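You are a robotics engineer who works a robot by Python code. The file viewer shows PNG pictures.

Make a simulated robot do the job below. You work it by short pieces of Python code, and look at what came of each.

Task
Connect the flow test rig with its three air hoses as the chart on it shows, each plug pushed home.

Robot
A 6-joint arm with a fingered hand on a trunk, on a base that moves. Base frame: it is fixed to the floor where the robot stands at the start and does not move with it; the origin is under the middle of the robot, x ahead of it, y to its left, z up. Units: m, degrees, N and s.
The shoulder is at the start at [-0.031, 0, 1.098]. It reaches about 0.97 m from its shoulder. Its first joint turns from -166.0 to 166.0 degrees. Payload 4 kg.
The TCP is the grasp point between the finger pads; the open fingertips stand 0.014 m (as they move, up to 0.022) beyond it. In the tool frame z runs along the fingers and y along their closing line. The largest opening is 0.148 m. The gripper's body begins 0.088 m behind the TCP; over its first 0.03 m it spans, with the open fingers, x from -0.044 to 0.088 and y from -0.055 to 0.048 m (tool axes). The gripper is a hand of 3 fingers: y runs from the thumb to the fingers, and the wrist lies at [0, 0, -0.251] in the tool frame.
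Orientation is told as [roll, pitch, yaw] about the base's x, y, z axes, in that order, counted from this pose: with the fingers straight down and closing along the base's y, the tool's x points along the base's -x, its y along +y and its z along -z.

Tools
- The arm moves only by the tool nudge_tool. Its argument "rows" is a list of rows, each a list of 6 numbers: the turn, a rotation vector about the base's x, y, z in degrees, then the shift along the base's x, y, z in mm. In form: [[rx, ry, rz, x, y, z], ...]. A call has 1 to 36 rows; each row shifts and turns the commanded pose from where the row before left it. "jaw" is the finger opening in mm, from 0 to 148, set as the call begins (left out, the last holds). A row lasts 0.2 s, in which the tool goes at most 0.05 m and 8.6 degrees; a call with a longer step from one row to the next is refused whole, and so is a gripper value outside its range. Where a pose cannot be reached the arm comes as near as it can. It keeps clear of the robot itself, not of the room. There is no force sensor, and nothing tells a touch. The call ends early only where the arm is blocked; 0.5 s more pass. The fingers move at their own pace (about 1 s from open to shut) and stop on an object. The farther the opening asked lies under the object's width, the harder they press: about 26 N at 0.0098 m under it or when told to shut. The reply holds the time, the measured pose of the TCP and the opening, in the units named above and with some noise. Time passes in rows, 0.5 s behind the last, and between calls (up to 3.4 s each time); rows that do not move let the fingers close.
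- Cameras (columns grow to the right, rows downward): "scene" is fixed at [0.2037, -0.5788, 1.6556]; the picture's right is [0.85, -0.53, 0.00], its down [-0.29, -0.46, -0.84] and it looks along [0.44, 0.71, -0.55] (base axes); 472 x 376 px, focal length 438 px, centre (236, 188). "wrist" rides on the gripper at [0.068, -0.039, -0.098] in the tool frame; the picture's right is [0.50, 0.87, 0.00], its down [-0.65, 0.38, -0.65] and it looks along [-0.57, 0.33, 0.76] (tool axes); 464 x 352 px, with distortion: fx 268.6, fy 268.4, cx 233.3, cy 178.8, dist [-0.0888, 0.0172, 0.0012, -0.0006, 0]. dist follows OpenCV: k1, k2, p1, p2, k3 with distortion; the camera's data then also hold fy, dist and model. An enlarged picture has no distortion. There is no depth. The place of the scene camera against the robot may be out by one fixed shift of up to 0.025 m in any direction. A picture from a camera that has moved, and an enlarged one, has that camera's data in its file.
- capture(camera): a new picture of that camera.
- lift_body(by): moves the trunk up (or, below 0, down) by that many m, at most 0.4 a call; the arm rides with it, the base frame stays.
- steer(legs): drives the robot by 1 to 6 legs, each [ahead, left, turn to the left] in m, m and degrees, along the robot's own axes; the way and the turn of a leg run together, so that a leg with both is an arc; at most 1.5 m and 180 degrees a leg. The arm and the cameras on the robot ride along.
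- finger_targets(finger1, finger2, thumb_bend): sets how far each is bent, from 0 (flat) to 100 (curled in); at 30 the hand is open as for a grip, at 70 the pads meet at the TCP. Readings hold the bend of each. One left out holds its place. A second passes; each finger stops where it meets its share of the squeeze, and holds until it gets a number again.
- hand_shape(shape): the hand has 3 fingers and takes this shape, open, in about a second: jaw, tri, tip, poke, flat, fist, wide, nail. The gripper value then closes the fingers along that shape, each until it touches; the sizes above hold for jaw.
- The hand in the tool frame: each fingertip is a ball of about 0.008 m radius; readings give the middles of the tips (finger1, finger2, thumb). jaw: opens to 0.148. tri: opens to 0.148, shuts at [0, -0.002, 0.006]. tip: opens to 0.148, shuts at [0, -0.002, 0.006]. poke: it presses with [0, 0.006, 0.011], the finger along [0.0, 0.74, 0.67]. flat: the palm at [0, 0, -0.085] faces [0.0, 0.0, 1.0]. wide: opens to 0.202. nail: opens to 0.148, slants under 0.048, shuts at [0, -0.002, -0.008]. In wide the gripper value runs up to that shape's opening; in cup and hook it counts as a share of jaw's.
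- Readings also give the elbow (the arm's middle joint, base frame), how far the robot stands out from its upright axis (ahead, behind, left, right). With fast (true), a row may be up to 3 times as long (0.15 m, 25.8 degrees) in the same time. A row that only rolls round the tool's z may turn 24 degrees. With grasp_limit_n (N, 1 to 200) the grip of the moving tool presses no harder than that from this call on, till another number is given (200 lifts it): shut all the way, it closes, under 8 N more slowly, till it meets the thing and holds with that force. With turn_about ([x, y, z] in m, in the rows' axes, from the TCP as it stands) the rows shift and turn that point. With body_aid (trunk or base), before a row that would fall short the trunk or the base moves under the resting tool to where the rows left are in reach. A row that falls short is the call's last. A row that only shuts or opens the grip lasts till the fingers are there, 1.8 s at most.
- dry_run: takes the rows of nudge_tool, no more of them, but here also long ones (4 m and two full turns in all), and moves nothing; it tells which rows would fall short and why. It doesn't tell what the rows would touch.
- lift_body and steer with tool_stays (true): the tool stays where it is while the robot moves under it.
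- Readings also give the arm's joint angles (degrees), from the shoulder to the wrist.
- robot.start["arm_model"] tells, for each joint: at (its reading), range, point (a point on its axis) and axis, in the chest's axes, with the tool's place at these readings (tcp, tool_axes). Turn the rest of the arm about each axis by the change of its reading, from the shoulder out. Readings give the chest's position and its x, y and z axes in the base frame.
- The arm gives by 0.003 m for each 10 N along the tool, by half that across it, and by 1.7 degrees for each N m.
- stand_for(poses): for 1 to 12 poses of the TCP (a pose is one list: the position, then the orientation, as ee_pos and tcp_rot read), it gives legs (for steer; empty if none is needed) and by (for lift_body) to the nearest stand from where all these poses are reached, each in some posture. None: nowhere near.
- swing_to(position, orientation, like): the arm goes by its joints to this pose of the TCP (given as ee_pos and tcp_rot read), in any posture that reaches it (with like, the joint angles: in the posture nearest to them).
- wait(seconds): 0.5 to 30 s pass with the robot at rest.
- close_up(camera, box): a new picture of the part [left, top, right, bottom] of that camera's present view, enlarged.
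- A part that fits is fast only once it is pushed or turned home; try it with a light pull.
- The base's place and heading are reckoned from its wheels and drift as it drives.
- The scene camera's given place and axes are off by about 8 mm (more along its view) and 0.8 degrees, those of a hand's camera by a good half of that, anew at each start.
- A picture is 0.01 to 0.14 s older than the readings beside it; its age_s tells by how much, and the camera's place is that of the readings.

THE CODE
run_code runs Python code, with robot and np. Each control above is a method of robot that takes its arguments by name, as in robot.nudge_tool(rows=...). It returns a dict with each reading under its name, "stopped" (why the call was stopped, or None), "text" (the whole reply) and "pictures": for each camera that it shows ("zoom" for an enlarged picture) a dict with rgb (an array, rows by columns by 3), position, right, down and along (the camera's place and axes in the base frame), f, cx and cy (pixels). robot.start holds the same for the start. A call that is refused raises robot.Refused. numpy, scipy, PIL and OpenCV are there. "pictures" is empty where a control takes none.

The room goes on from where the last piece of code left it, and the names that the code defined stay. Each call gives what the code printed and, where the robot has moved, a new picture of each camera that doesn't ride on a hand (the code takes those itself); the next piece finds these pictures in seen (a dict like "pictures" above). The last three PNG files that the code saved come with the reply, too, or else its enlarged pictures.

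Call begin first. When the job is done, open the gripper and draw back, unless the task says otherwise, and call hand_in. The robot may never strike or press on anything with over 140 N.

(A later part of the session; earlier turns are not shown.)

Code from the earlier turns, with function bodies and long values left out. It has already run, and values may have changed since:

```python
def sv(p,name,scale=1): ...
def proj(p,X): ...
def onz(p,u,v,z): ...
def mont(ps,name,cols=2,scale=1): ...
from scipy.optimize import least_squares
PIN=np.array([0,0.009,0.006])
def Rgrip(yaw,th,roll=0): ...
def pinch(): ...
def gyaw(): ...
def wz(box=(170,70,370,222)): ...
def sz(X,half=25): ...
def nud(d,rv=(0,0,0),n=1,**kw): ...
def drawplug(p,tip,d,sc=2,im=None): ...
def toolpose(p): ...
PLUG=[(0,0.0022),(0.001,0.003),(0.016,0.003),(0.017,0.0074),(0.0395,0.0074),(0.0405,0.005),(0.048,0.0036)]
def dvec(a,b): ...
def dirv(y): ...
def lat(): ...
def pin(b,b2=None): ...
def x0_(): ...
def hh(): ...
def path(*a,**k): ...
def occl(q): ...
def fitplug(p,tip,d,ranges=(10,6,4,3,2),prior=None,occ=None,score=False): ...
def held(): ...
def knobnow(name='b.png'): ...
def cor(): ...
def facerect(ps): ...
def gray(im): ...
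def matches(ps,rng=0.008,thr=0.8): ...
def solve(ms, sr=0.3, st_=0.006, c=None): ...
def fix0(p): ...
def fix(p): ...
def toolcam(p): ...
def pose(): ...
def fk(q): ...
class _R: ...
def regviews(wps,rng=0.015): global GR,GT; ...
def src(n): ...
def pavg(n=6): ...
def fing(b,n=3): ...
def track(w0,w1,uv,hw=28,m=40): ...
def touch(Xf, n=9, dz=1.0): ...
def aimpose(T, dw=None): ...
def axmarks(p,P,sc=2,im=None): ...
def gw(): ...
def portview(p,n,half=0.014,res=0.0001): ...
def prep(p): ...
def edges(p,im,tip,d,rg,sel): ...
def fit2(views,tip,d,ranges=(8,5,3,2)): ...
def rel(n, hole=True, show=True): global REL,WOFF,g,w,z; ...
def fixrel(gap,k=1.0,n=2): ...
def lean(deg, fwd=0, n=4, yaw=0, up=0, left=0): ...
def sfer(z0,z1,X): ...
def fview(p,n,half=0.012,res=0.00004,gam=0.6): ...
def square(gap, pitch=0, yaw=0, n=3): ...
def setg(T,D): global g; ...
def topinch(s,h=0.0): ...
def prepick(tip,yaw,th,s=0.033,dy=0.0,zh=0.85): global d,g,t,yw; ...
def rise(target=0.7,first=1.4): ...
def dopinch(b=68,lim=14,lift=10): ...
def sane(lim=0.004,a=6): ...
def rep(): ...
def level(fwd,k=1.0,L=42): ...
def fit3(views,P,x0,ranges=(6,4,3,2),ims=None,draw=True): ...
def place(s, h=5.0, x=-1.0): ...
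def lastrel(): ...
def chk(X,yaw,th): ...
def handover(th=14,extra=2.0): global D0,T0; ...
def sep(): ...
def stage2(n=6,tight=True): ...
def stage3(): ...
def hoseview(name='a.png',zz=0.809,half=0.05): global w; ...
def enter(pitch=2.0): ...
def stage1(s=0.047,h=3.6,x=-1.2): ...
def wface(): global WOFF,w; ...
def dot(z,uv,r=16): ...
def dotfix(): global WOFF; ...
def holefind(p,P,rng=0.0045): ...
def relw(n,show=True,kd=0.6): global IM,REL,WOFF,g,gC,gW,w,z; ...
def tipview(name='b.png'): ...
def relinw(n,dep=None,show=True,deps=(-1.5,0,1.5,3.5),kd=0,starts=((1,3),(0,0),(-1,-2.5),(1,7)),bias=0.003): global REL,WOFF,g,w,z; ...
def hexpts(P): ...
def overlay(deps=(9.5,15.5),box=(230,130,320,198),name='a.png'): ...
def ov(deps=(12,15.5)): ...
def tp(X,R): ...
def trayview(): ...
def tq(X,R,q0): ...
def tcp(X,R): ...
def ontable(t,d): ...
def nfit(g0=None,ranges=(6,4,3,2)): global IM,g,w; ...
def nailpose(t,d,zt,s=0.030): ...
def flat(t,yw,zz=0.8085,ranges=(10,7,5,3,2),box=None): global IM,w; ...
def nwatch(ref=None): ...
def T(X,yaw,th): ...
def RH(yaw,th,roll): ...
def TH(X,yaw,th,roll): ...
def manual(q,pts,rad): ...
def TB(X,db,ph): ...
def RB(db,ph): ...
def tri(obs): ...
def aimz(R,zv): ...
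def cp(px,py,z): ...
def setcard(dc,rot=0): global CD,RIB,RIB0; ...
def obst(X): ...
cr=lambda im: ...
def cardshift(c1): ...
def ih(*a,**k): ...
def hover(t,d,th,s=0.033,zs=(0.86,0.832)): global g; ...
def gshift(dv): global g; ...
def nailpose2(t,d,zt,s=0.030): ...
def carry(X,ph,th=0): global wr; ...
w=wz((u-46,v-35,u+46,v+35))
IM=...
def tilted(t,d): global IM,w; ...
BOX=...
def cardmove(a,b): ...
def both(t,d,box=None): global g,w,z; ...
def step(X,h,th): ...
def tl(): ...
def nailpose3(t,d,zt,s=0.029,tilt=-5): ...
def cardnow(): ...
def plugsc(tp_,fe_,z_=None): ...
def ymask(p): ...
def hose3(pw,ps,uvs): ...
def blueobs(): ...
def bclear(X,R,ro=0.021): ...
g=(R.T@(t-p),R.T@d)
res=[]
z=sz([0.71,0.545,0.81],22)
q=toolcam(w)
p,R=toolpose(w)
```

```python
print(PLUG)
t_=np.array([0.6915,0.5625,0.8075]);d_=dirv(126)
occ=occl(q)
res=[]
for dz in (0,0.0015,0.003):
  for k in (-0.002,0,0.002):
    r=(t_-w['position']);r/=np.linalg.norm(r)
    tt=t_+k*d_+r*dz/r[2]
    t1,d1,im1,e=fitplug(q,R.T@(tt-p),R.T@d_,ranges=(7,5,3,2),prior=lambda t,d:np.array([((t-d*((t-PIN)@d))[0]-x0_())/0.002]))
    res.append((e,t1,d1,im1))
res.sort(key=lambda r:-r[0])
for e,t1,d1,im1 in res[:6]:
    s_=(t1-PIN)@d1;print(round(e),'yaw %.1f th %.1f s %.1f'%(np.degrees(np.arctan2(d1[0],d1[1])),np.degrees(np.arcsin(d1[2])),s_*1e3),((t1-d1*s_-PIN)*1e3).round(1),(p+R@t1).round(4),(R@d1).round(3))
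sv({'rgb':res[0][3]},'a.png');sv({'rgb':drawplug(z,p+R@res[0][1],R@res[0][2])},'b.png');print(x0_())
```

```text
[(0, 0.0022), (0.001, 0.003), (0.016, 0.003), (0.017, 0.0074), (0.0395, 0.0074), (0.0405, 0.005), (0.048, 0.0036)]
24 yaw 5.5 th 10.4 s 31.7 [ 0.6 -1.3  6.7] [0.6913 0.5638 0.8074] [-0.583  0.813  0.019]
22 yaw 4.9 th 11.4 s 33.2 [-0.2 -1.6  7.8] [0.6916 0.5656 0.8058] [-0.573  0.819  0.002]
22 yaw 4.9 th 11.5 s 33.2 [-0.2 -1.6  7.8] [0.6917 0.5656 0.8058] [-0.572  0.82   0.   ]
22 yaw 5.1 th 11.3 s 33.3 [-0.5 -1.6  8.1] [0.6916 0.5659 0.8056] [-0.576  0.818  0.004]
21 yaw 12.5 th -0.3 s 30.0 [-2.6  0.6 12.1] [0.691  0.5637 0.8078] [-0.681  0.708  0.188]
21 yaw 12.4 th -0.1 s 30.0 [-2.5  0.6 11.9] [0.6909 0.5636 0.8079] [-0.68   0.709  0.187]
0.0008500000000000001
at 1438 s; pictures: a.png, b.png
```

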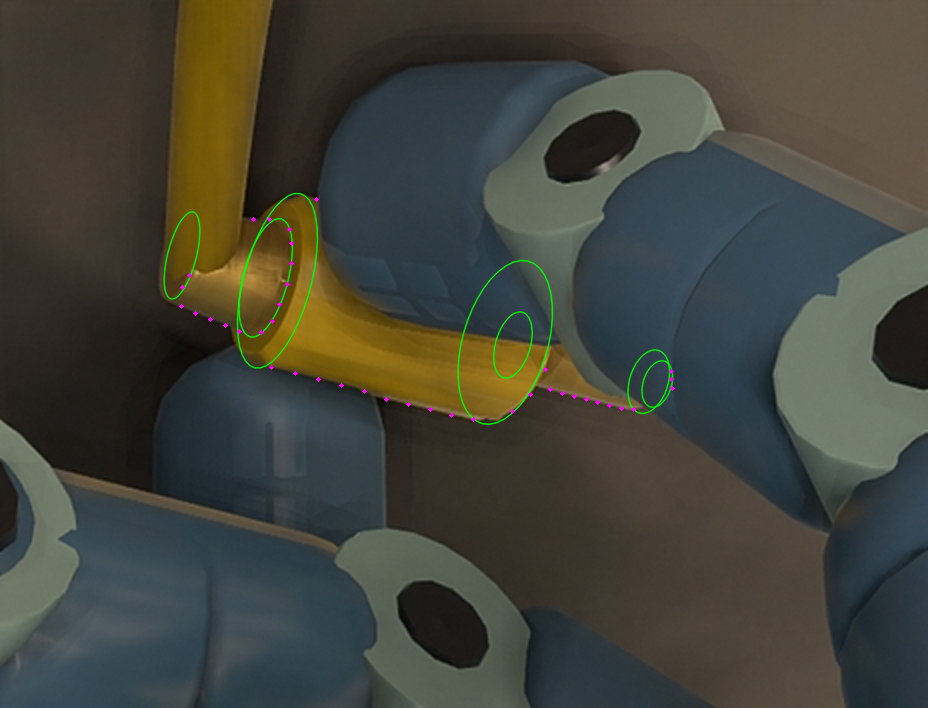

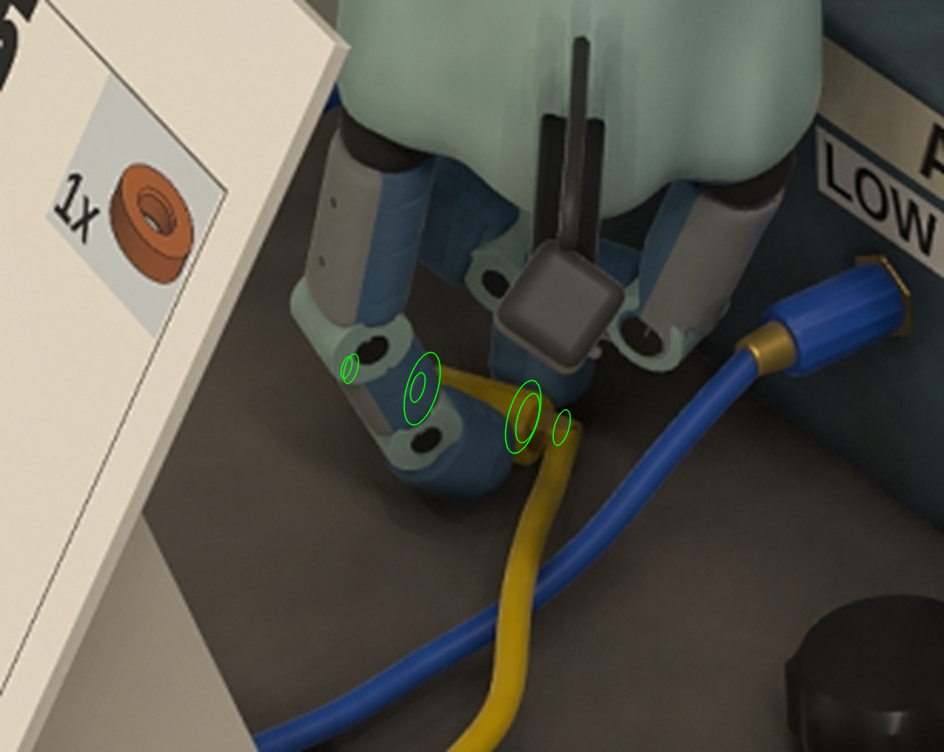

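```python
g=(res[0][1],res[0][2])
w0=w
nud([-1,0,3],n=2)
im=ih(auto=False);print(hh(),lat(),pinch())
mont([w0,w],'a.png');sv({'rgb':im},'b.png')
```

```text
tip [ 3.2 38.  20.5] yaw 5.7 th 12.9 from tip 31.7 axis-pin [ 0.1 -1.7  7.4] score 10
h 5.9 s 34.7 L r12.6 l2.3 z6.9 | R r12.9 l0.5 z6.7 | sep 23.1 [0.7088 0.5369 0.8144]
at 1439 s; pictures: scene, a.png, b.png
```

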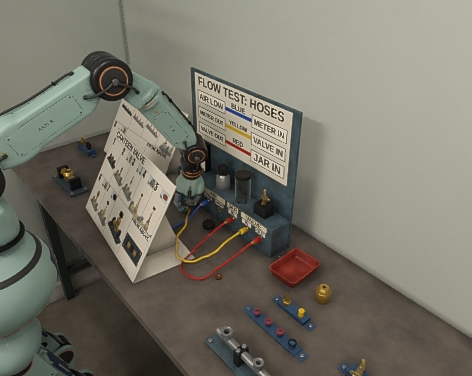

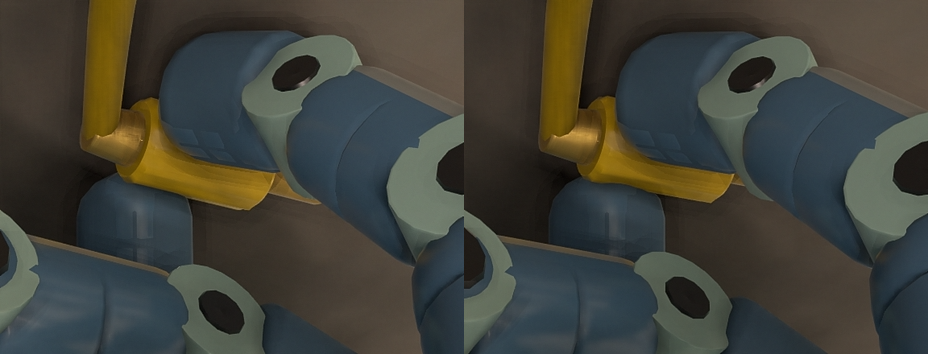

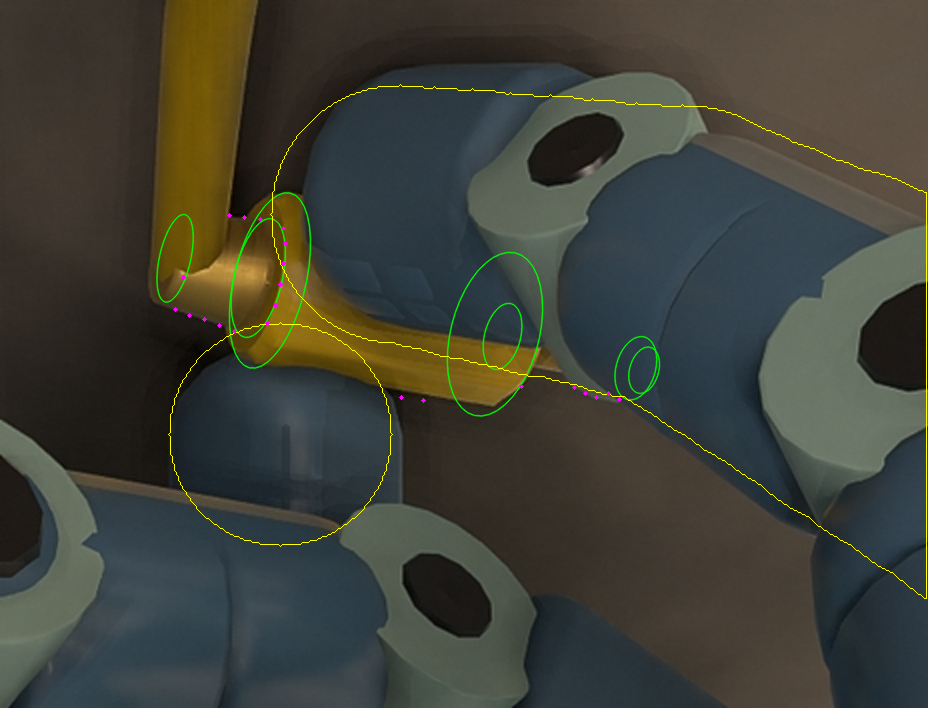

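```python
for X,h in [((0.709,0.537,0.811),120),((0.703,0.537,0.811),120),((0.70,0.537,0.811),120),((0.697,0.537,0.811),110),((0.69,0.535,0.811),90),((0.69,0.535,0.811),69),((0.69,0.537,0.811),45),((0.695,0.539,0.811),25),((0.70,0.54,0.811),9)]:
    R=Rgrip(h,12);print(X,h,(np.array(bclear(X,R))*1e3).round(0),end=' ');chk(X,h,12)
print(gyaw(),pose()[1].round(3))
```

```text
(0.709, 0.537, 0.811) 120 [ 7. 10. -1.] (array([0.709, 0.537, 0.811]), 120, 12) q [   6.   56.   82.   17.   44. -129.] ok {'rigbox': (-1, 'finger'), 'shelf': (9, 'palm'), 'panel': (52, 'wrist'), 'table': (4, 'tip')}
(0.703, 0.537, 0.811) 120 [10. 11.  5.] (array([0.703, 0.537, 0.811]), 120, 12) q [   6.   55.   83.   17.   43. -129.] ok {'rigbox': (5, 'finger'), 'shelf': (15, 'palm'), 'panel': (58, 'wrist'), 'table': (4, 'tip')}
(0.7, 0.537, 0.811) 120 [11. 12.  8.] (array([0.7  , 0.537, 0.811]), 120, 12) q [   6.   55.   84.   17.   42. -129.] ok {'rigbox': (8, 'finger'), 'shelf': (18, 'palm'), 'table': (4, 'tip')}
(0.697, 0.537, 0.811) 110 [15. 11.  8.] (array([0.697, 0.537, 0.811]), 110, 12) q [   7.   54.   88.   20.   39. -122.] ok {'rib': (49, 'cam'), 'rigbox': (8, 'finger'), 'shelf': (26, 'finger'), 'table': (4, 'tip')}
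(0.69, 0.535, 0.811) 90 [32. 13. 12.] (array([0.69 , 0.535, 0.811]), 90, 12) q [   7.   51.   95.   25.   31. -109.] ok {'card': (40, 'fore'), 'rib': (46, 'cam'), 'rigbox': (12, 'finger'), 'shelf': (30, 'finger'), 'table': (4, 'tip')}
(0.69, 0.535, 0.811) 69 [32. 21. 15.] (array([0.69 , 0.535, 0.811]), 69, 12) q [  6.  49. 100.  30.  24. -92.] ok {'card': (26, 'fore'), 'rigbox': (15, 'finger'), 'shelf': (33, 'finger'), 'table': (4, 'tip')}
(0.69, 0.537, 0.811) 45 [21. 19. 25.] (array([0.69 , 0.537, 0.811]), 45, 12) q [  4.  47. 104.  30.  16. -68.] ok {'card': (10, 'wrist'), 'rigbox': (25, 'finger'), 'shelf': (43, 'finger'), 'table': (4, 'tip')}
(0.695, 0.539, 0.811) 25 [16. 12. 33.] (array([0.695, 0.539, 0.811]), 25, 12) q [  2.  47. 105.  19.  12. -35.] ok {'card': (9, 'wrist'), 'rib': (40, 'cam'), 'rigbox': (33, 'finger'), 'shelf': (51, 'finger'), 'table': (4, 'tip')}
(0.7, 0.54, 0.811) 9 [12.  9. 38.] (array([0.7  , 0.54 , 0.811]), 9, 12) q [  0.  47. 105.  -1.  11.   2.] ok {'card': (11, 'wrist'), 'rib': (23, 'cam'), 'rigbox': (38, 'thumb'), 'shelf': (56, 'thumb'), 'table': (4, 'tip')}
-239.87329747459194 [[-0.862 -0.507 -0.029]
 [-0.5    0.837  0.222]
 [-0.088  0.206 -0.975]]
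at 1439 s; pictures: none, as the robot has not moved
```

```python
path([((0.700,0.537,0.8135),Rgrip(124,12))],step=0.003,astep=2)
im=ih(auto=False);print(hh(),lat(),pinch())
z=sz([0.70,0.545,0.81],22);mont([w,z],'a.png');sv({'rgb':im},'b.png')
```

```text
rows 4 q end [   6.   55.   83.   16.   44. -132.]  {'rigbox': (9, 'palm'), 'shelf': (15, 'palm'), 'table': (6, 'tip')}
pinch [0.7009 0.5374 0.8156] yaw -236.3 j [6.2, 54.8, 0.0, 83.6, 16.4, 43.5, -132.3] t 1440.3
tip [ 2.5 38.5 24.7] yaw 5.4 th 14.8 from tip 33.4 axis-pin [-0.6 -2.6 10.2] score 7
h 8.5 s 36.2 L r10.6 l2.2 z7.2 | R r14.3 l1.6 z6.8 | sep 22.5 [0.7009 0.5374 0.8156]
at 1440 s; pictures: scene, a.png, b.png
```

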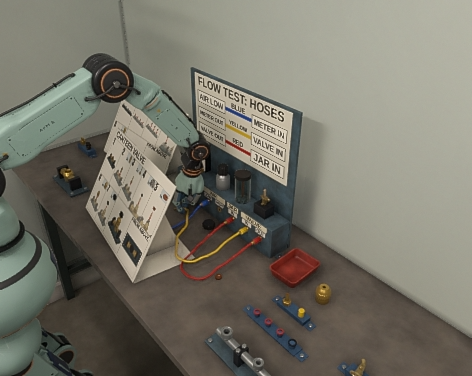

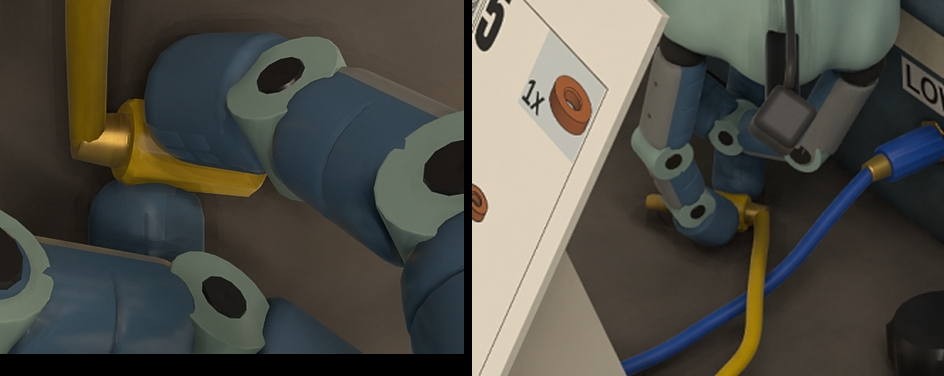

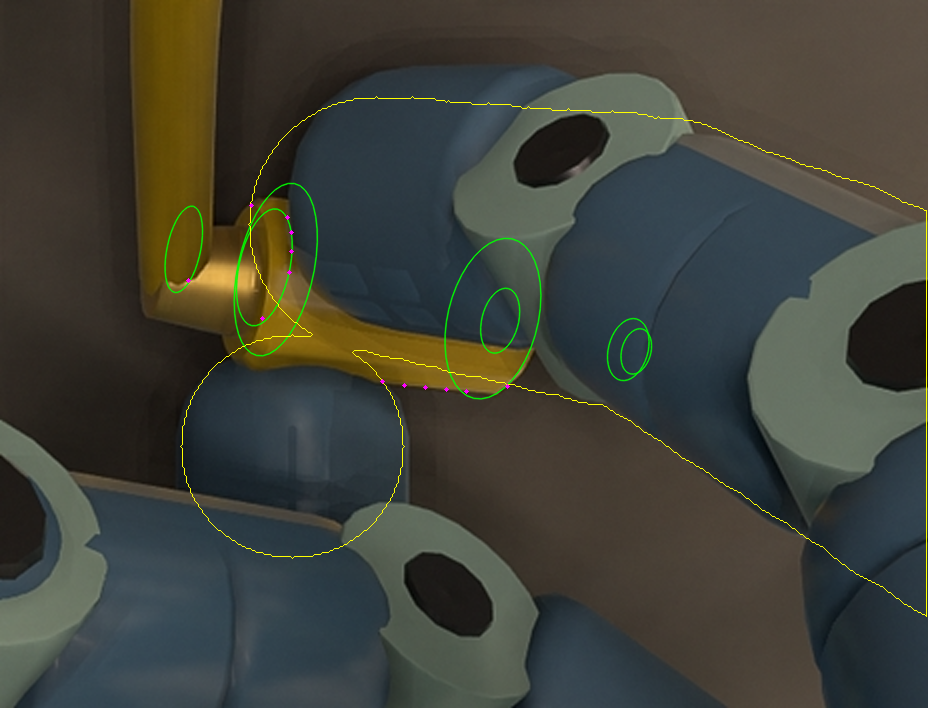

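```python
pin(65.5)
nud([0,0,-3],n=2);print(pinch(),lat())
w=wz(BOX);z=sz([0.70,0.545,0.81],22);mont([w,z],'a.png',scale=1.4)
print(BOX,toolpose(w)[0]+toolpose(w)[1]@PIN)
```

```text
pin 65.5 65.5 [65.0, 65.0, 100.0] L r16.7 l0.4 z5.3 | R r16.5 l0.8 z5.3 | sep 28.6 1441.6
[0.7007 0.5373 0.812 ] L r16.7 l0.4 z5.3 | R r18.0 l0.4 z5.6 | sep 30.1
(190, 100, 340, 214) [0.7005 0.536  0.8097]
at 1442 s; pictures: scene, a.png
```

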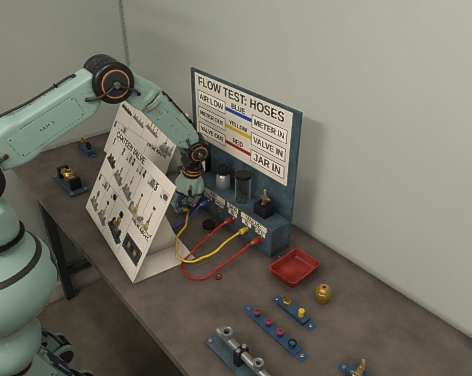

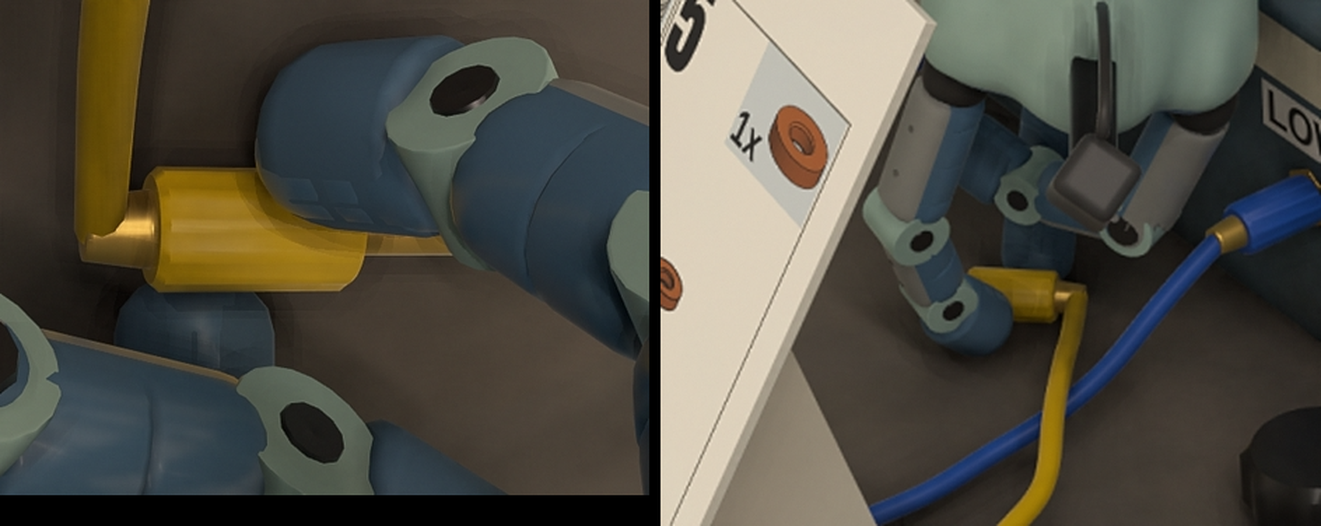

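```python
for uv in [(150/1.4,228/1.4),(362/1.4,228/1.4)]:
    print(onz(w,*uv,0.8075).round(4))
A=onz(w,150/1.4,228/1.4,0.8075);B_=onz(w,362/1.4,228/1.4,0.8075);d_=(B_-A)/np.linalg.norm(B_-A);print(np.degrees(np.arctan2(d_[1],d_[0])))
t,d,yw=flat(A+0.0395*d_,np.degrees(np.arctan2(d_[1],d_[0])),zz=0.8075,box=BOX)
p,R=toolpose(w);g=(R.T@(t-p),R.T@d);print(hh());sv({'rgb':IM},'a.png')
z=sz([0.70,0.545,0.81],22);sv({'rgb':drawplug(z,t,d)},'b.png')
```

```text
[0.7101 0.5271 0.8075]
[0.6887 0.5418 0.8075]
145.56881537944685
tip [0.6767 0.5506 0.8075] yaw 145.2 score 28 in hand [1.4 7.9 8.1]
h 2.5 s 28.5
at 1442 s; pictures: a.png, b.png
```

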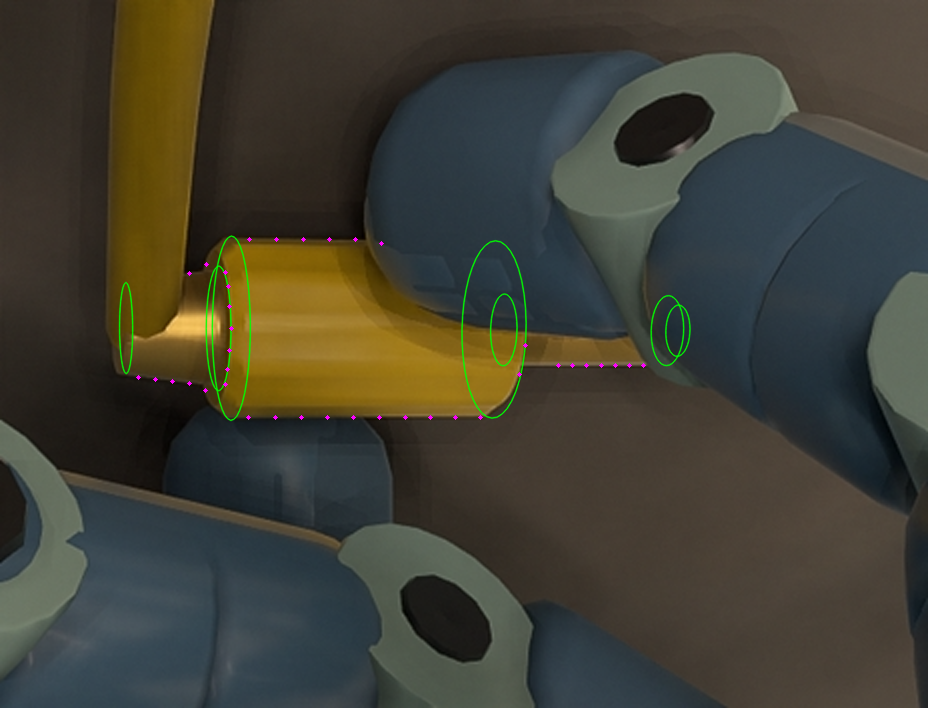

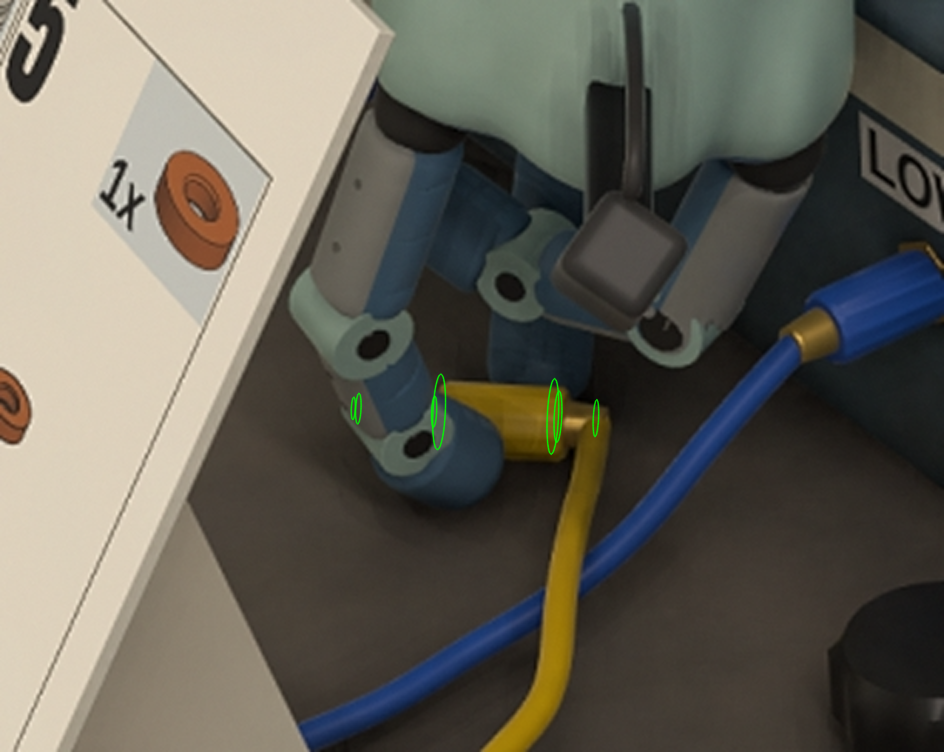

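```python
X=t-0.031*d;X[2]=0.812
print(X,(np.array(bclear(X,Rgrip(142,12)))*1e3).round(0));chk(X,142,12)
p,R=toolpose(w);X0=p+R@PIN
path([(pinch()+np.r_[(X-X0)[:2],0.001],Rgrip(142,12))],step=0.003,astep=3)
t,d,yw=flat(t,yw,zz=0.8075,box=BOX)
p,R=toolpose(w);g=(R.T@(t-p),R.T@d);print(hh(),lat());sv({'rgb':IM},'a.png')
```

```text
[0.7022 0.533  0.812 ] [12. 16. -0.]
(array([0.702, 0.533, 0.812]), 142, 12) q [   5.   57.   78.   12.   49. -146.] ok {'rigbox': (0, 'palm'), 'shelf': (4, 'neck'), 'panel': (42, 'wrist'), 'table': (5, 'tip')}
rows 7 q end [   5.   57.   78.   12.   49. -145.]  {'rigbox': (0, 'palm'), 'shelf': (4, 'neck'), 'table': (5, 'tip')}
NOT RUN
Traceback (most recent call last):
  File "code423", line 4, in <module>
    path([(pinch()+np.r_[(X-X0)[:2],0.001],Rgrip(142,12))],step=0.003,astep=3)
    ~~~~^^^^^^^^^^^^^^^^^^^^^^^^^^^^^^^^^^^^^^^^^^^^^^^^^^^^^^^^^^^^^^^^^^^^^^
  File "code64", line 4, in path
    if r is None: raise RuntimeError('path refused by my check')
                  ^^^^^^^^^^^^^^^^^^^^^^^^^^^^^^^^^^^^^^^^^^^^^^
RuntimeError: path refused by my check
at 1442 s; pictures: none, as the robot has not moved
```

```python
for h in (124,128,132,136):
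    print((np.array(bclear(X,Rgrip(h,12)))*1e3).round(0),end=' ');chk(X,h,12)
chk(pinch(),124,12)
```

```text
[7. 9. 7.] (array([0.702, 0.533, 0.812]), 124, 12) q [   6.   55.   83.   16.   44. -132.] ok {'rigbox': (7, 'palm'), 'shelf': (14, 'palm'), 'panel': (56, 'wrist'), 'table': (5, 'tip')}
[ 8. 10.  5.] (array([0.702, 0.533, 0.812]), 128, 12) q [   6.   56.   82.   15.   45. -135.] ok {'rigbox': (5, 'palm'), 'shelf': (12, 'palm'), 'panel': (52, 'wrist'), 'table': (5, 'tip')}
[ 9. 11.  3.] (array([0.702, 0.533, 0.812]), 132, 12) q [   6.   56.   81.   14.   46. -138.] ok {'rigbox': (3, 'palm'), 'shelf': (9, 'palm'), 'panel': (49, 'wrist'), 'table': (5, 'tip')}
[10. 13.  2.] (array([0.702, 0.533, 0.812]), 136, 12) q [   6.   57.   80.   13.   47. -141.] ok {'rigbox': (2, 'palm'), 'shelf': (7, 'palm'), 'panel': (46, 'wrist'), 'table': (5, 'tip')}
(array([0.701, 0.537, 0.812]), 124, 12) q [   6.   55.   83.   16.   44. -132.] ok {'rigbox': (8, 'palm'), 'shelf': (15, 'palm'), 'panel': (57, 'wrist'), 'table': (5, 'tip')}
at 1442 s; pictures: none, as the robot has not moved
```

```python
X=t-0.030*d
path([(pinch()+np.r_[(X-X0)[:2],0.0005],Rgrip(130,12))],step=0.003,astep=3)
t,d,yw=flat(t,yw,zz=0.8075,box=BOX)
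lost=touch(t-0.044*d,n=5);print('lost',lost)
t,d,yw=flat(t,yw,zz=0.8075,box=BOX)
p,R=toolpose(w);g=(R.T@(t-p),R.T@d);print(hh(),lat());sv({'rgb':IM},'a.png')
```

```text
rows 3 q end [   6.   56.   81.   15.   46. -137.]  {'rigbox': (5, 'palm'), 'shelf': (11, 'palm'), 'table': (5, 'tip')}
pinch [0.7006 0.5346 0.8114] yaw -230.4 j [6.2, 55.6, 0.0, 82.3, 15.5, 44.6, -137.4] t 1443.4
tip [0.676  0.5497 0.8075] yaw 145.3 score 25 in hand [1.1 8.3 9.4]
  step 0 moved 0.48 side -0.35 sc 0.99 [0.7003 0.5342 0.8109]
  step 1 moved 0.12 side 0.38 sc 0.99 [0.7002 0.5343 0.8107]
lost 1.401168254847529
tip [0.6769 0.5507 0.8075] yaw 144.3 score 30 in hand [0.4 8.7 9.3]
h 3.1 s 29.2 L r17.8 l0.1 z5.8 | R r17.2 l-0.9 z6.0 | sep 30.9
at 1445 s; pictures: scene, a.png
```

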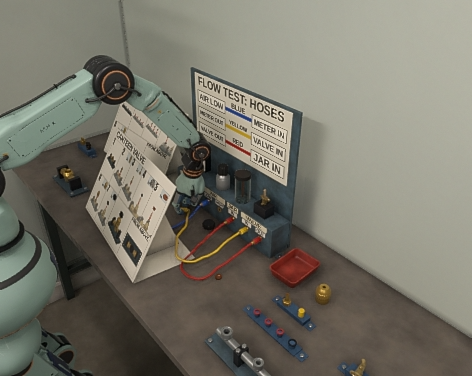

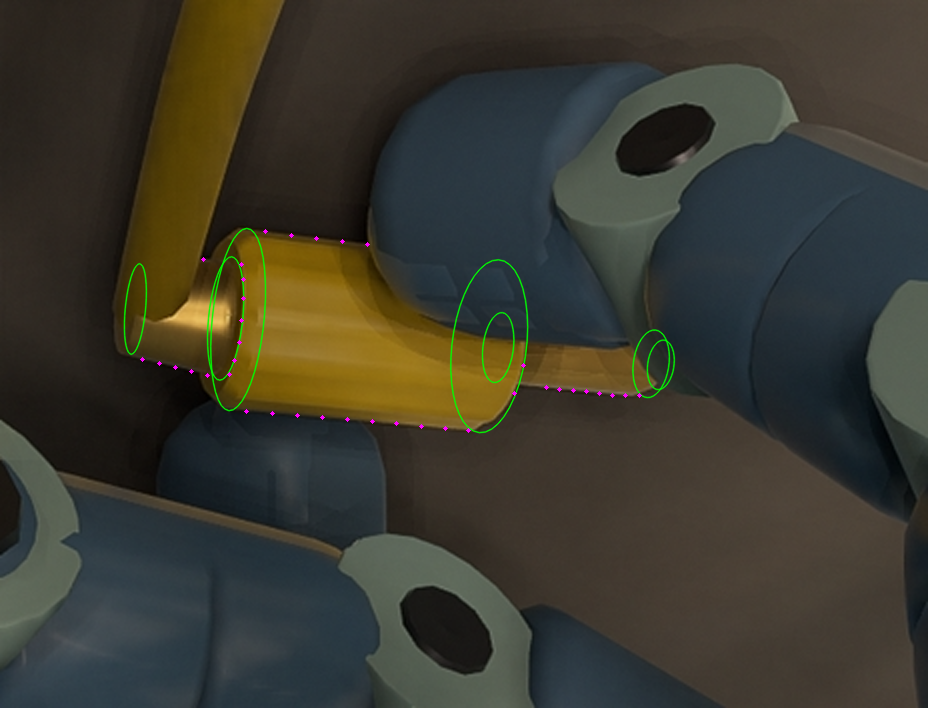

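```python
nud([0,0,0.8])
pin(66.5);pin(68)
im=ih(g0=(np.array([0.003,0.037,0.016]),dvec(np.radians(7),np.radians(11))))
print(hh(),lat(),pinch());sv({'rgb':im},'a.png')
z=sz([0.70,0.545,0.81],22);p,R=toolpose(w);sv({'rgb':drawplug(z,p+R@g[0],R@g[1])},'b.png')
```

```text
pin 66.5 66.5 [66.0, 67.0, 100.0] L r15.5 l0.2 z6.1 | R r15.1 l-0.2 z4.5 | sep 26.7 1446.4
pin 68 68 [66.0, 67.0, 100.0] L r14.5 l1.5 z8.7 | R r13.5 l-0.9 z5.7 | sep 25.6 1447.7
tip [ 1.7 33.3 21.1] yaw 4.0 th 18.6 from tip 27.9 axis-pin [-0.1 -2.1  6.3] score 20
h 4.3 s 30.3 L r14.5 l1.5 z8.7 | R r13.5 l-0.9 z5.7 | sep 25.6 [0.7019 0.5344 0.813 ]
at 1448 s; pictures: scene, a.png, b.png
```

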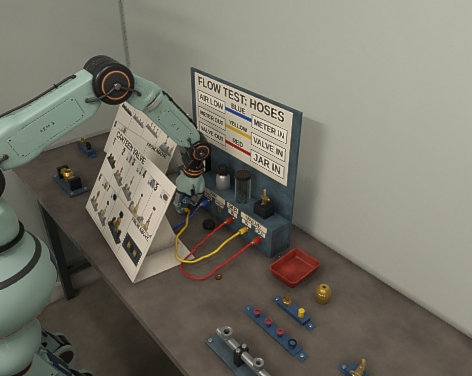

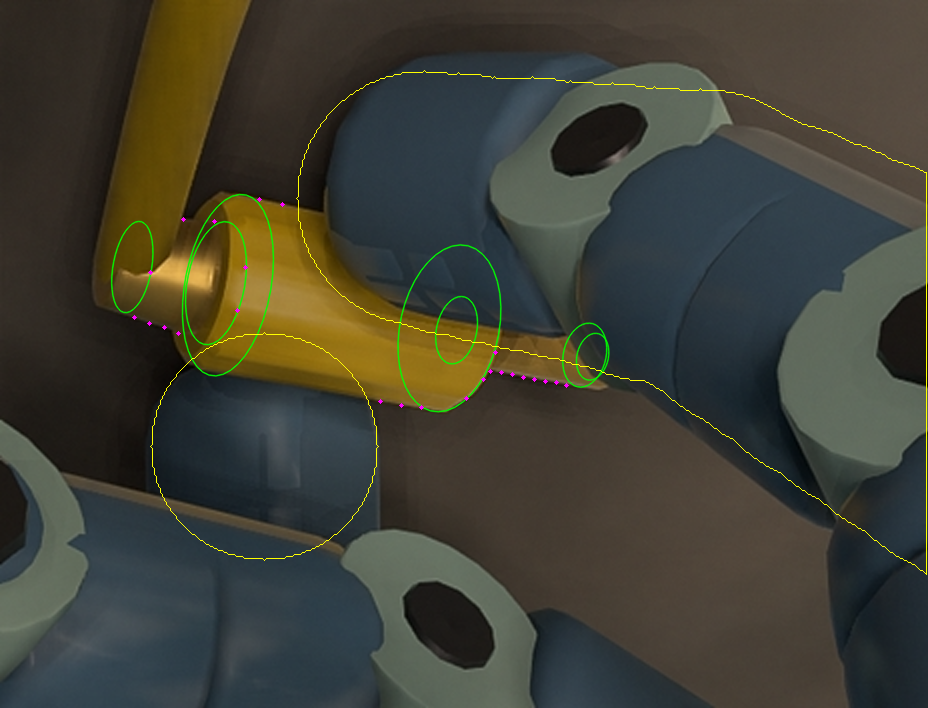

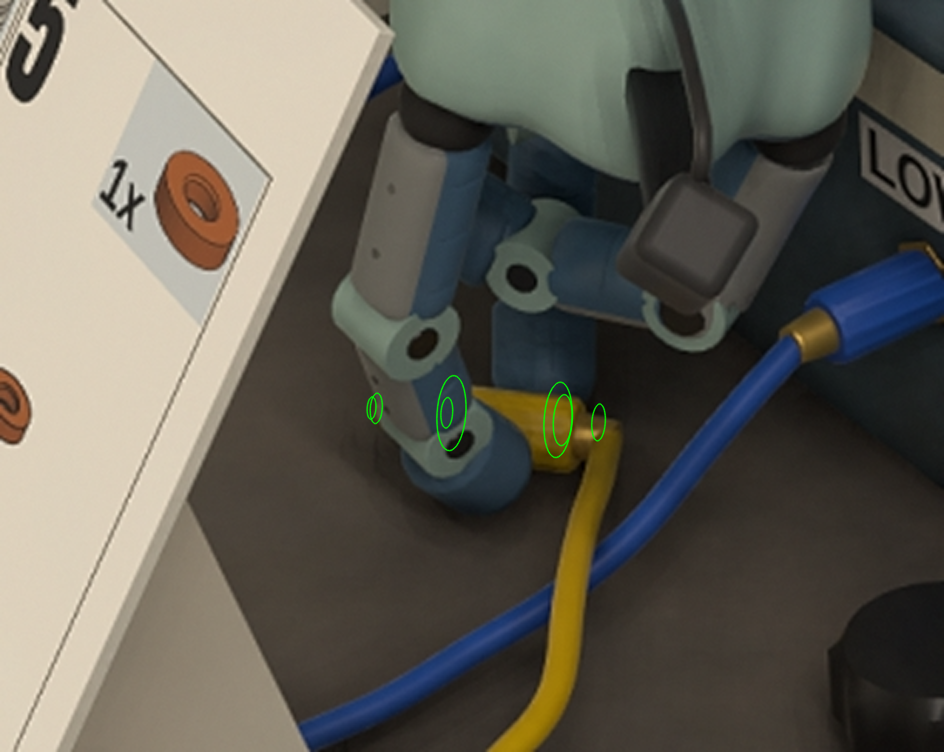

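```python
def ih2(seeds=None,cen=0.0015,useocc=False):
    # in-hand fit from a spread of seeds around the present estimate, hiding only what the near finger covers
    global g,w,IM
    w=wz(BOX);q=toolcam(w);x0=x0_();occ=occl(q) if useocc else None
    pr=lambda t,d:np.array([((t-d*((t-PIN)@d))[0]-x0)/cen])
    t0,d0=g;c0_=t0-d0*((t0-PIN)@d0);s0=(t0-PIN)@d0;a0,b0=np.arctan2(d0[0],d0[1]),np.arcsin(d0[2]);res=[]
    for da,db,ds,dh in seeds or [(0,0,0,0),(.1,0,0,0),(-.1,0,0,0),(0,-.12,0,0),(0,.12,0,0),(0,0,.002,0),(0,0,0,-.002),(0,-.12,0,-.002),(.1,-.12,0,-.002)]:
        d_=dvec(a0+da,b0+db);res.append(fitplug(q,c0_+[0,0,dh]+(s0+ds)*d_,d_,ranges=(7,5,3,2),prior=pr,occ=occ))
    res.sort(key=lambda r:-r[3]);t1,dd,IM,e=res[0];g=(t1,dd)
    for t1,dd,_,e in res[:3]:
        s_=(t1-PIN)@dd;print('  score %.0f yaw %.1f th %.1f s %.1f'%(e,np.degrees(np.arctan2(dd[0],dd[1])),np.degrees(np.arcsin(dd[2])),s_*1e3),((t1-dd*s_-PIN)*1e3).round(1))
    return IM
ih2();w0=w
nud([-1,0,5],n=2)
im=ih2();print(hh(),lat(),pinch())
mont([w0,w],'a.png');sv({'rgb':im},'b.png')
```

```text
score 31 yaw 9.5 th 11.2 s 27.2 [-0.  -1.3  6.6]
  score 31 yaw 9.6 th 11.0 s 27.3 [-0.1 -1.3  6.8]
  score 30 yaw 9.4 th 11.2 s 27.2 [-0.1 -1.3  6.7]
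  score 13 yaw 4.1 th 18.8 s 22.9 [ 2.6 -0.8  1.9]
  score 12 yaw 12.0 th -0.8 s 27.8 [-3.5  0.9 14.3]
  score 12 yaw 6.4 th 11.5 s 28.4 [-2.9 -2.  11.1]
h 0.4 s 26.6 L r15.2 l2.5 z8.2 | R r10.3 l-1.1 z4.3 | sep 24.2 [0.7002 0.5336 0.8138]
at 1449 s; pictures: scene, a.png, b.png
```

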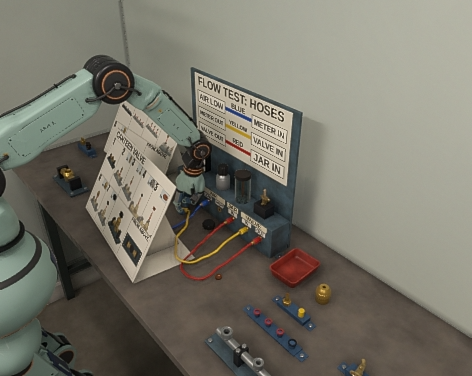

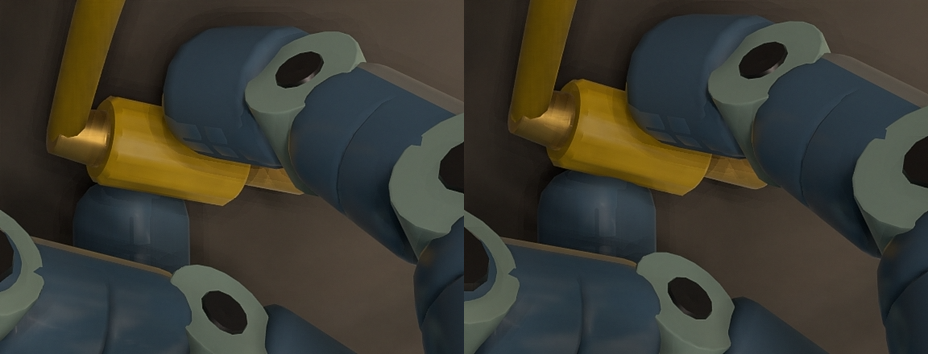

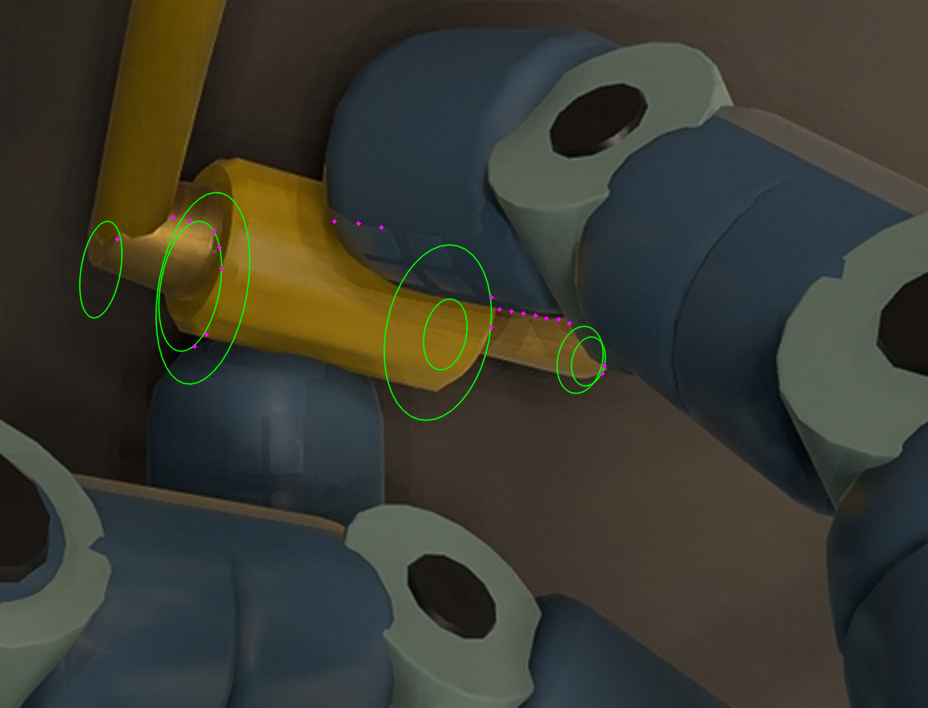

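```python
def seedfer(uvf,uvt,sf=0.044):
    # seed from two picked points of the 2x picture: the ferrule's middle and the tip
    global g
    q=toolcam(w);x0=x0_()
    def f(x):
        d_=dvec(x[3],x[4]);t_=x[:3];c=t_-d_*((t_-PIN)@d_)
        return np.r_[proj(q,t_-sf*d_)*2-uvf,proj(q,t_)*2-uvt,(c[0]-x0)/0.0003,(x[4]-0.19)/0.02]
    x=least_squares(f,np.r_[g[0],0.1,0.19],x_scale=[.001]*3+[.05]*2).x;g=(x[:3],dvec(x[3],x[4]))
seedfer((150,232),(605,352));print(g)
im=ih2();w0=w
nud([-1,0,5],n=2)
im=ih2();print(hh(),lat(),pinch())
mont([w0,w],'a.png');sv({'rgb':im},'b.png')
```

```text
(array([0.005 , 0.0314, 0.0166]), array([0.1043, 0.9777, 0.1821]))
  score 25 yaw 4.4 th 12.7 s 26.0 [ 1.7 -1.8  7.5]
  score 25 yaw 4.4 th 12.7 s 26.0 [ 1.8 -1.8  7.4]
  score 24 yaw 7.1 th 8.7 s 25.3 [ 2.2 -1.4  7. ]
  score 26 yaw 3.3 th 13.0 s 26.1 [ 1.6 -1.9  7.9]
  score 26 yaw 3.4 th 12.9 s 26.2 [ 1.5 -1.9  8. ]
  score 26 yaw 3.4 th 12.8 s 26.2 [ 1.6 -1.9  7.9]
h 6.2 s 30.1 L r15.2 l2.5 z8.2 | R r10.0 l-1.4 z5.4 | sep 23.9 [0.699  0.535  0.8216]
at 1450 s; pictures: scene, a.png, b.png
```

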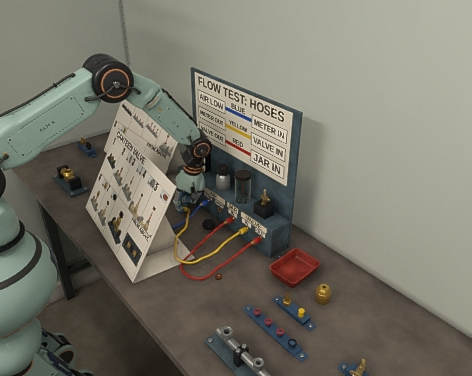

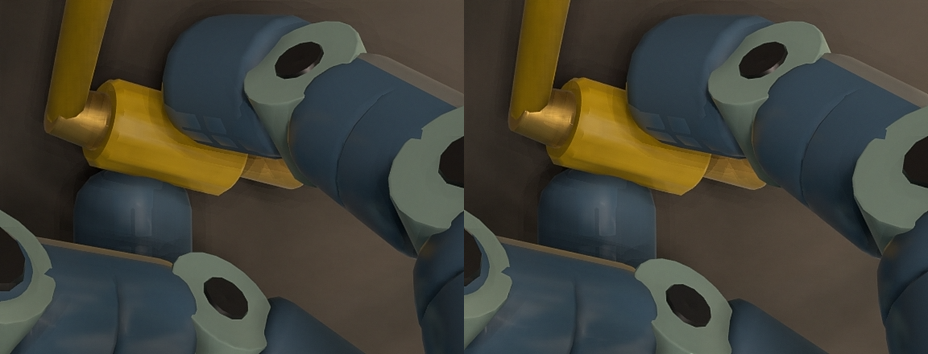

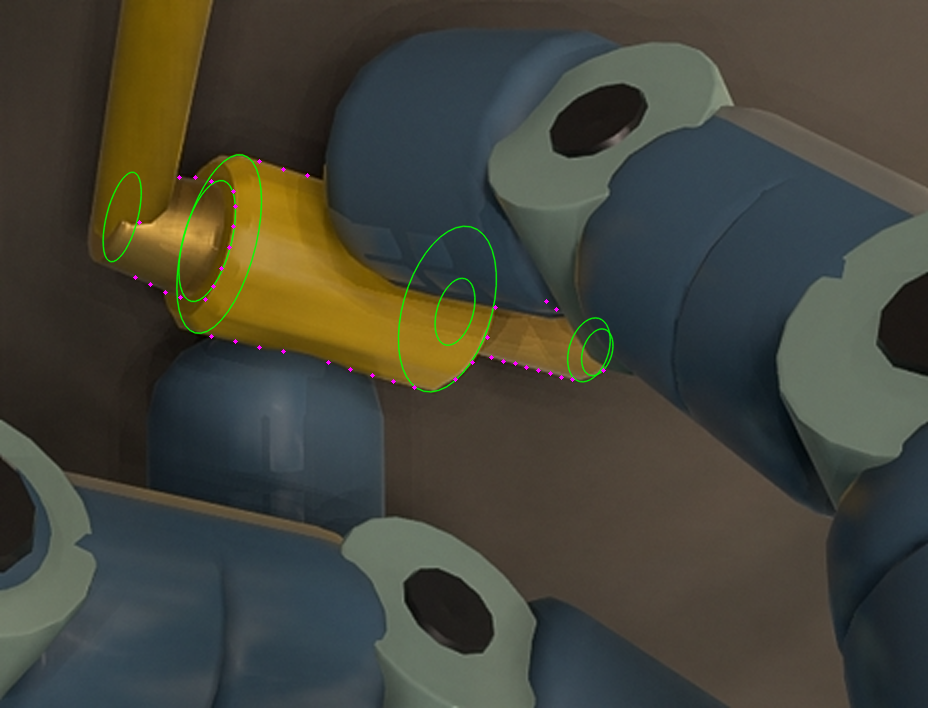

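```python
for X,h in [((0.699,0.535,0.821),110),((0.697,0.535,0.821),90),((0.699,0.536,0.821),69),((0.706,0.538,0.821),45),((0.712,0.54,0.821),25),((0.715,0.541,0.821),9)]:
    R=Rgrip(h,12);print((np.array(bclear(X,R))*1e3).round(0),end=' ');chk(X,h,12)
ims=[]
for X,h in [((0.698,0.535,0.821),110),((0.696,0.535,0.821),90)]:
    path([(X,Rgrip(h,12))],step=0.006,astep=3);ims.append(ih2());print('   ',hh(),lat())
    if sep()<22:break
mont(ims,'a.png',scale=0.75)
```

```text
[14. 13.  6.] (array([0.699, 0.535, 0.821]), 110, 12) q [   7.   52.   88.   19.   40. -122.] ok {'rib': (51, 'cam'), 'rigbox': (6, 'finger'), 'shelf': (24, 'finger'), 'table': (14, 'tip')}
[26. 17.  5.] (array([0.697, 0.535, 0.821]), 90, 12) q [   7.   50.   94.   24.   33. -107.] ok {'card': (50, 'fore'), 'rib': (49, 'cam'), 'rigbox': (5, 'finger'), 'shelf': (23, 'finger'), 'table': (14, 'tip')}
[34. 24.  6.] (array([0.699, 0.536, 0.821]), 69, 12) q [  6.  48.  98.  27.  26. -90.] ok {'card': (38, 'fore'), 'rigbox': (6, 'finger'), 'shelf': (24, 'finger'), 'table': (14, 'tip')}
[21. 20.  9.] (array([0.706, 0.538, 0.821]), 45, 12) q [  5.  47. 101.  26.  19. -63.] ok {'card': (28, 'wrist'), 'rigbox': (9, 'finger'), 'shelf': (27, 'finger'), 'table': (14, 'tip')}
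[15. 14. 16.] (array([0.712, 0.54 , 0.821]), 25, 12) q [  2.  47. 102.  15.  15. -31.] ok {'card': (27, 'wrist'), 'rib': (45, 'cam'), 'rigbox': (16, 'finger'), 'shelf': (34, 'finger'), 'table': (14, 'tip')}
[ 9. 11. 23.] (array([0.715, 0.541, 0.821]), 9, 12) q [  0.  47. 102.  -0.  14.   1.] ok {'card': (27, 'fore'), 'rib': (34, 'cam'), 'rigbox': (23, 'thumb'), 'shelf': (41, 'thumb'), 'table': (14, 'tip')}
rows 7 q end [   7.   52.   88.   19.   40. -122.]  {'rigbox': (7, 'finger'), 'shelf': (16, 'palm'), 'table': (14, 'tip')}
pinch [0.6977 0.5356 0.8191] yaw -249.9 j [6.7, 52.6, 0.0, 87.6, 18.7, 39.7, -121.5] t 1451.4
  score 27 yaw 2.4 th 13.5 s 26.1 [ 1.7 -2.   7.9]
  score 27 yaw 2.5 th 13.4 s 26.2 [ 1.6 -2.   8. ]
  score 27 yaw 2.5 th 13.3 s 26.1 [ 1.7 -2.   7.9]
    h 6.2 s 30.0 L r15.2 l2.5 z8.2 | R r10.0 l-1.4 z5.4 | sep 23.9
rows 7 q end [   7.   50.   94.   24.   33. -107.]  {'rigbox': (6, 'finger'), 'shelf': (24, 'finger'), 'table': (12, 'tip')}
pinch [0.6974 0.5338 0.8214] yaw 89.9 j [7.3, 49.9, 0.0, 93.9, 24.6, 32.3, -107.9] t 1453.1
  score 30 yaw 2.0 th 13.8 s 25.5 [ 2.1 -1.9  7.2]
  score 30 yaw 2.0 th 13.9 s 25.5 [ 2.1 -1.9  7.2]
  score 30 yaw 2.0 th 13.8 s 25.6 [ 2.1 -1.9  7.3]
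    h 5.4 s 29.5 L r15.2 l2.5 z8.2 | R r10.0 l-1.4 z5.4 | sep 23.9
at 1453 s; pictures: scene, a.png
```

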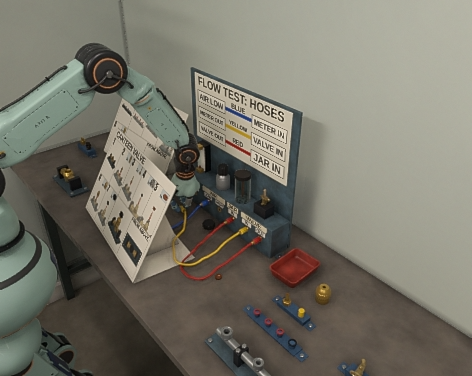

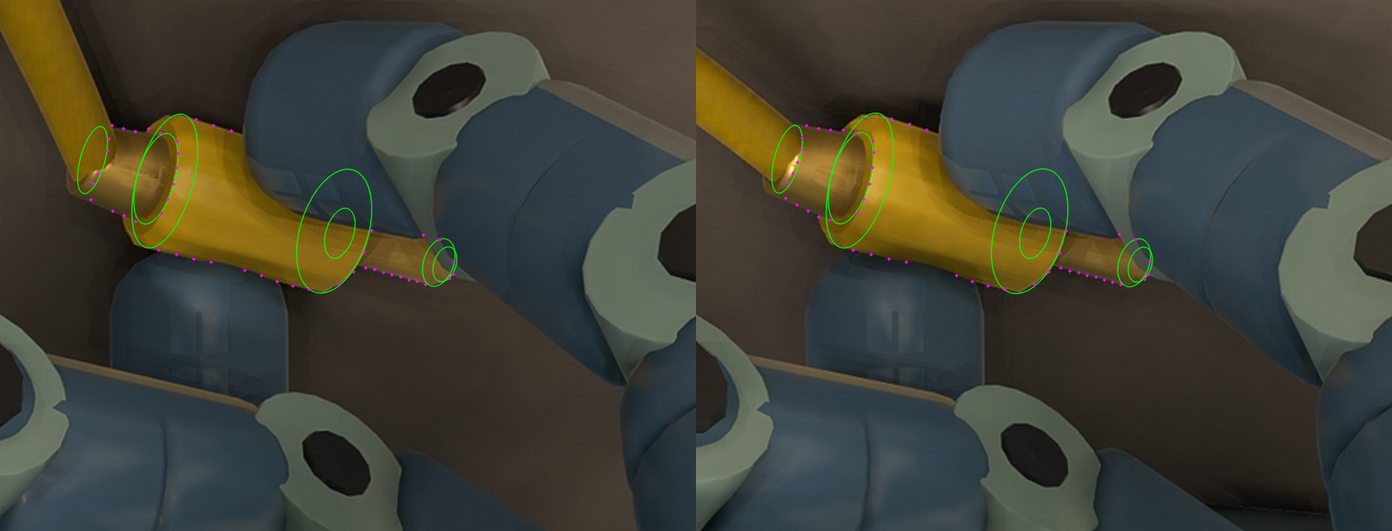

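```python
ims=[]
for X,h in [((0.698,0.535,0.821),69),((0.705,0.537,0.821),45),((0.712,0.54,0.821),25),((0.715,0.541,0.821),9)]:
    path([(X,Rgrip(h,12))],step=0.006,astep=3);ims.append(ih2());print('   ',hh(),lat())
    if sep()<22:break
mont(ims,'a.png',scale=0.7)
sv(sz([0.71,0.53,0.83],30),'b.png',2)
```

```text
rows 7 q end [  7.  48.  98.  28.  26. -90.]  {'card': (37, 'fore'), 'rigbox': (6, 'finger'), 'shelf': (24, 'finger'), 'table': (14, 'tip')}
pinch [0.6978 0.5349 0.8204] yaw 69.0 j [6.3, 48.2, 0.0, 98.6, 26.7, 25.2, -88.9] t 1454.9
  score 11 yaw 0.2 th 15.7 s 29.3 [-1.2 -3.  10.5]
  score 11 yaw 8.7 th 2.9 s 25.5 [ 0.5 -0.5  8.6]
  score 10 yaw 2.1 th 16.6 s 27.9 [-0.7 -3.  10.2]
    h 8.7 s 32.7 L r10.4 l2.3 z6.3 | R r14.2 l0.1 z7.4 | sep 22.8
rows 9 q end [  5.  47. 101.  26.  19. -64.]  {'card': (26, 'wrist'), 'rigbox': (8, 'finger'), 'shelf': (26, 'finger'), 'table': (13, 'tip')}
pinch [0.7054 0.5377 0.8211] yaw 44.9 j [4.6, 47.1, 0.0, 101.5, 26.2, 18.7, -63.6] t 1457.6
  score 10 yaw 2.6 th 2.3 s 27.7 [-1.6 -0.4 11.2]
  score 10 yaw -10.0 th 24.6 s 24.4 [ 2.4 -2.1  5.5]
  score 9 yaw 18.6 th -15.3 s 23.9 [-12.8  13.   30. ]
    h 11.2 s 32.3 L r10.0 l2.2 z5.8 | R r11.5 l-0.1 z5.9 | sep 19.9
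at 1458 s; pictures: scene, a.png, b.png
```

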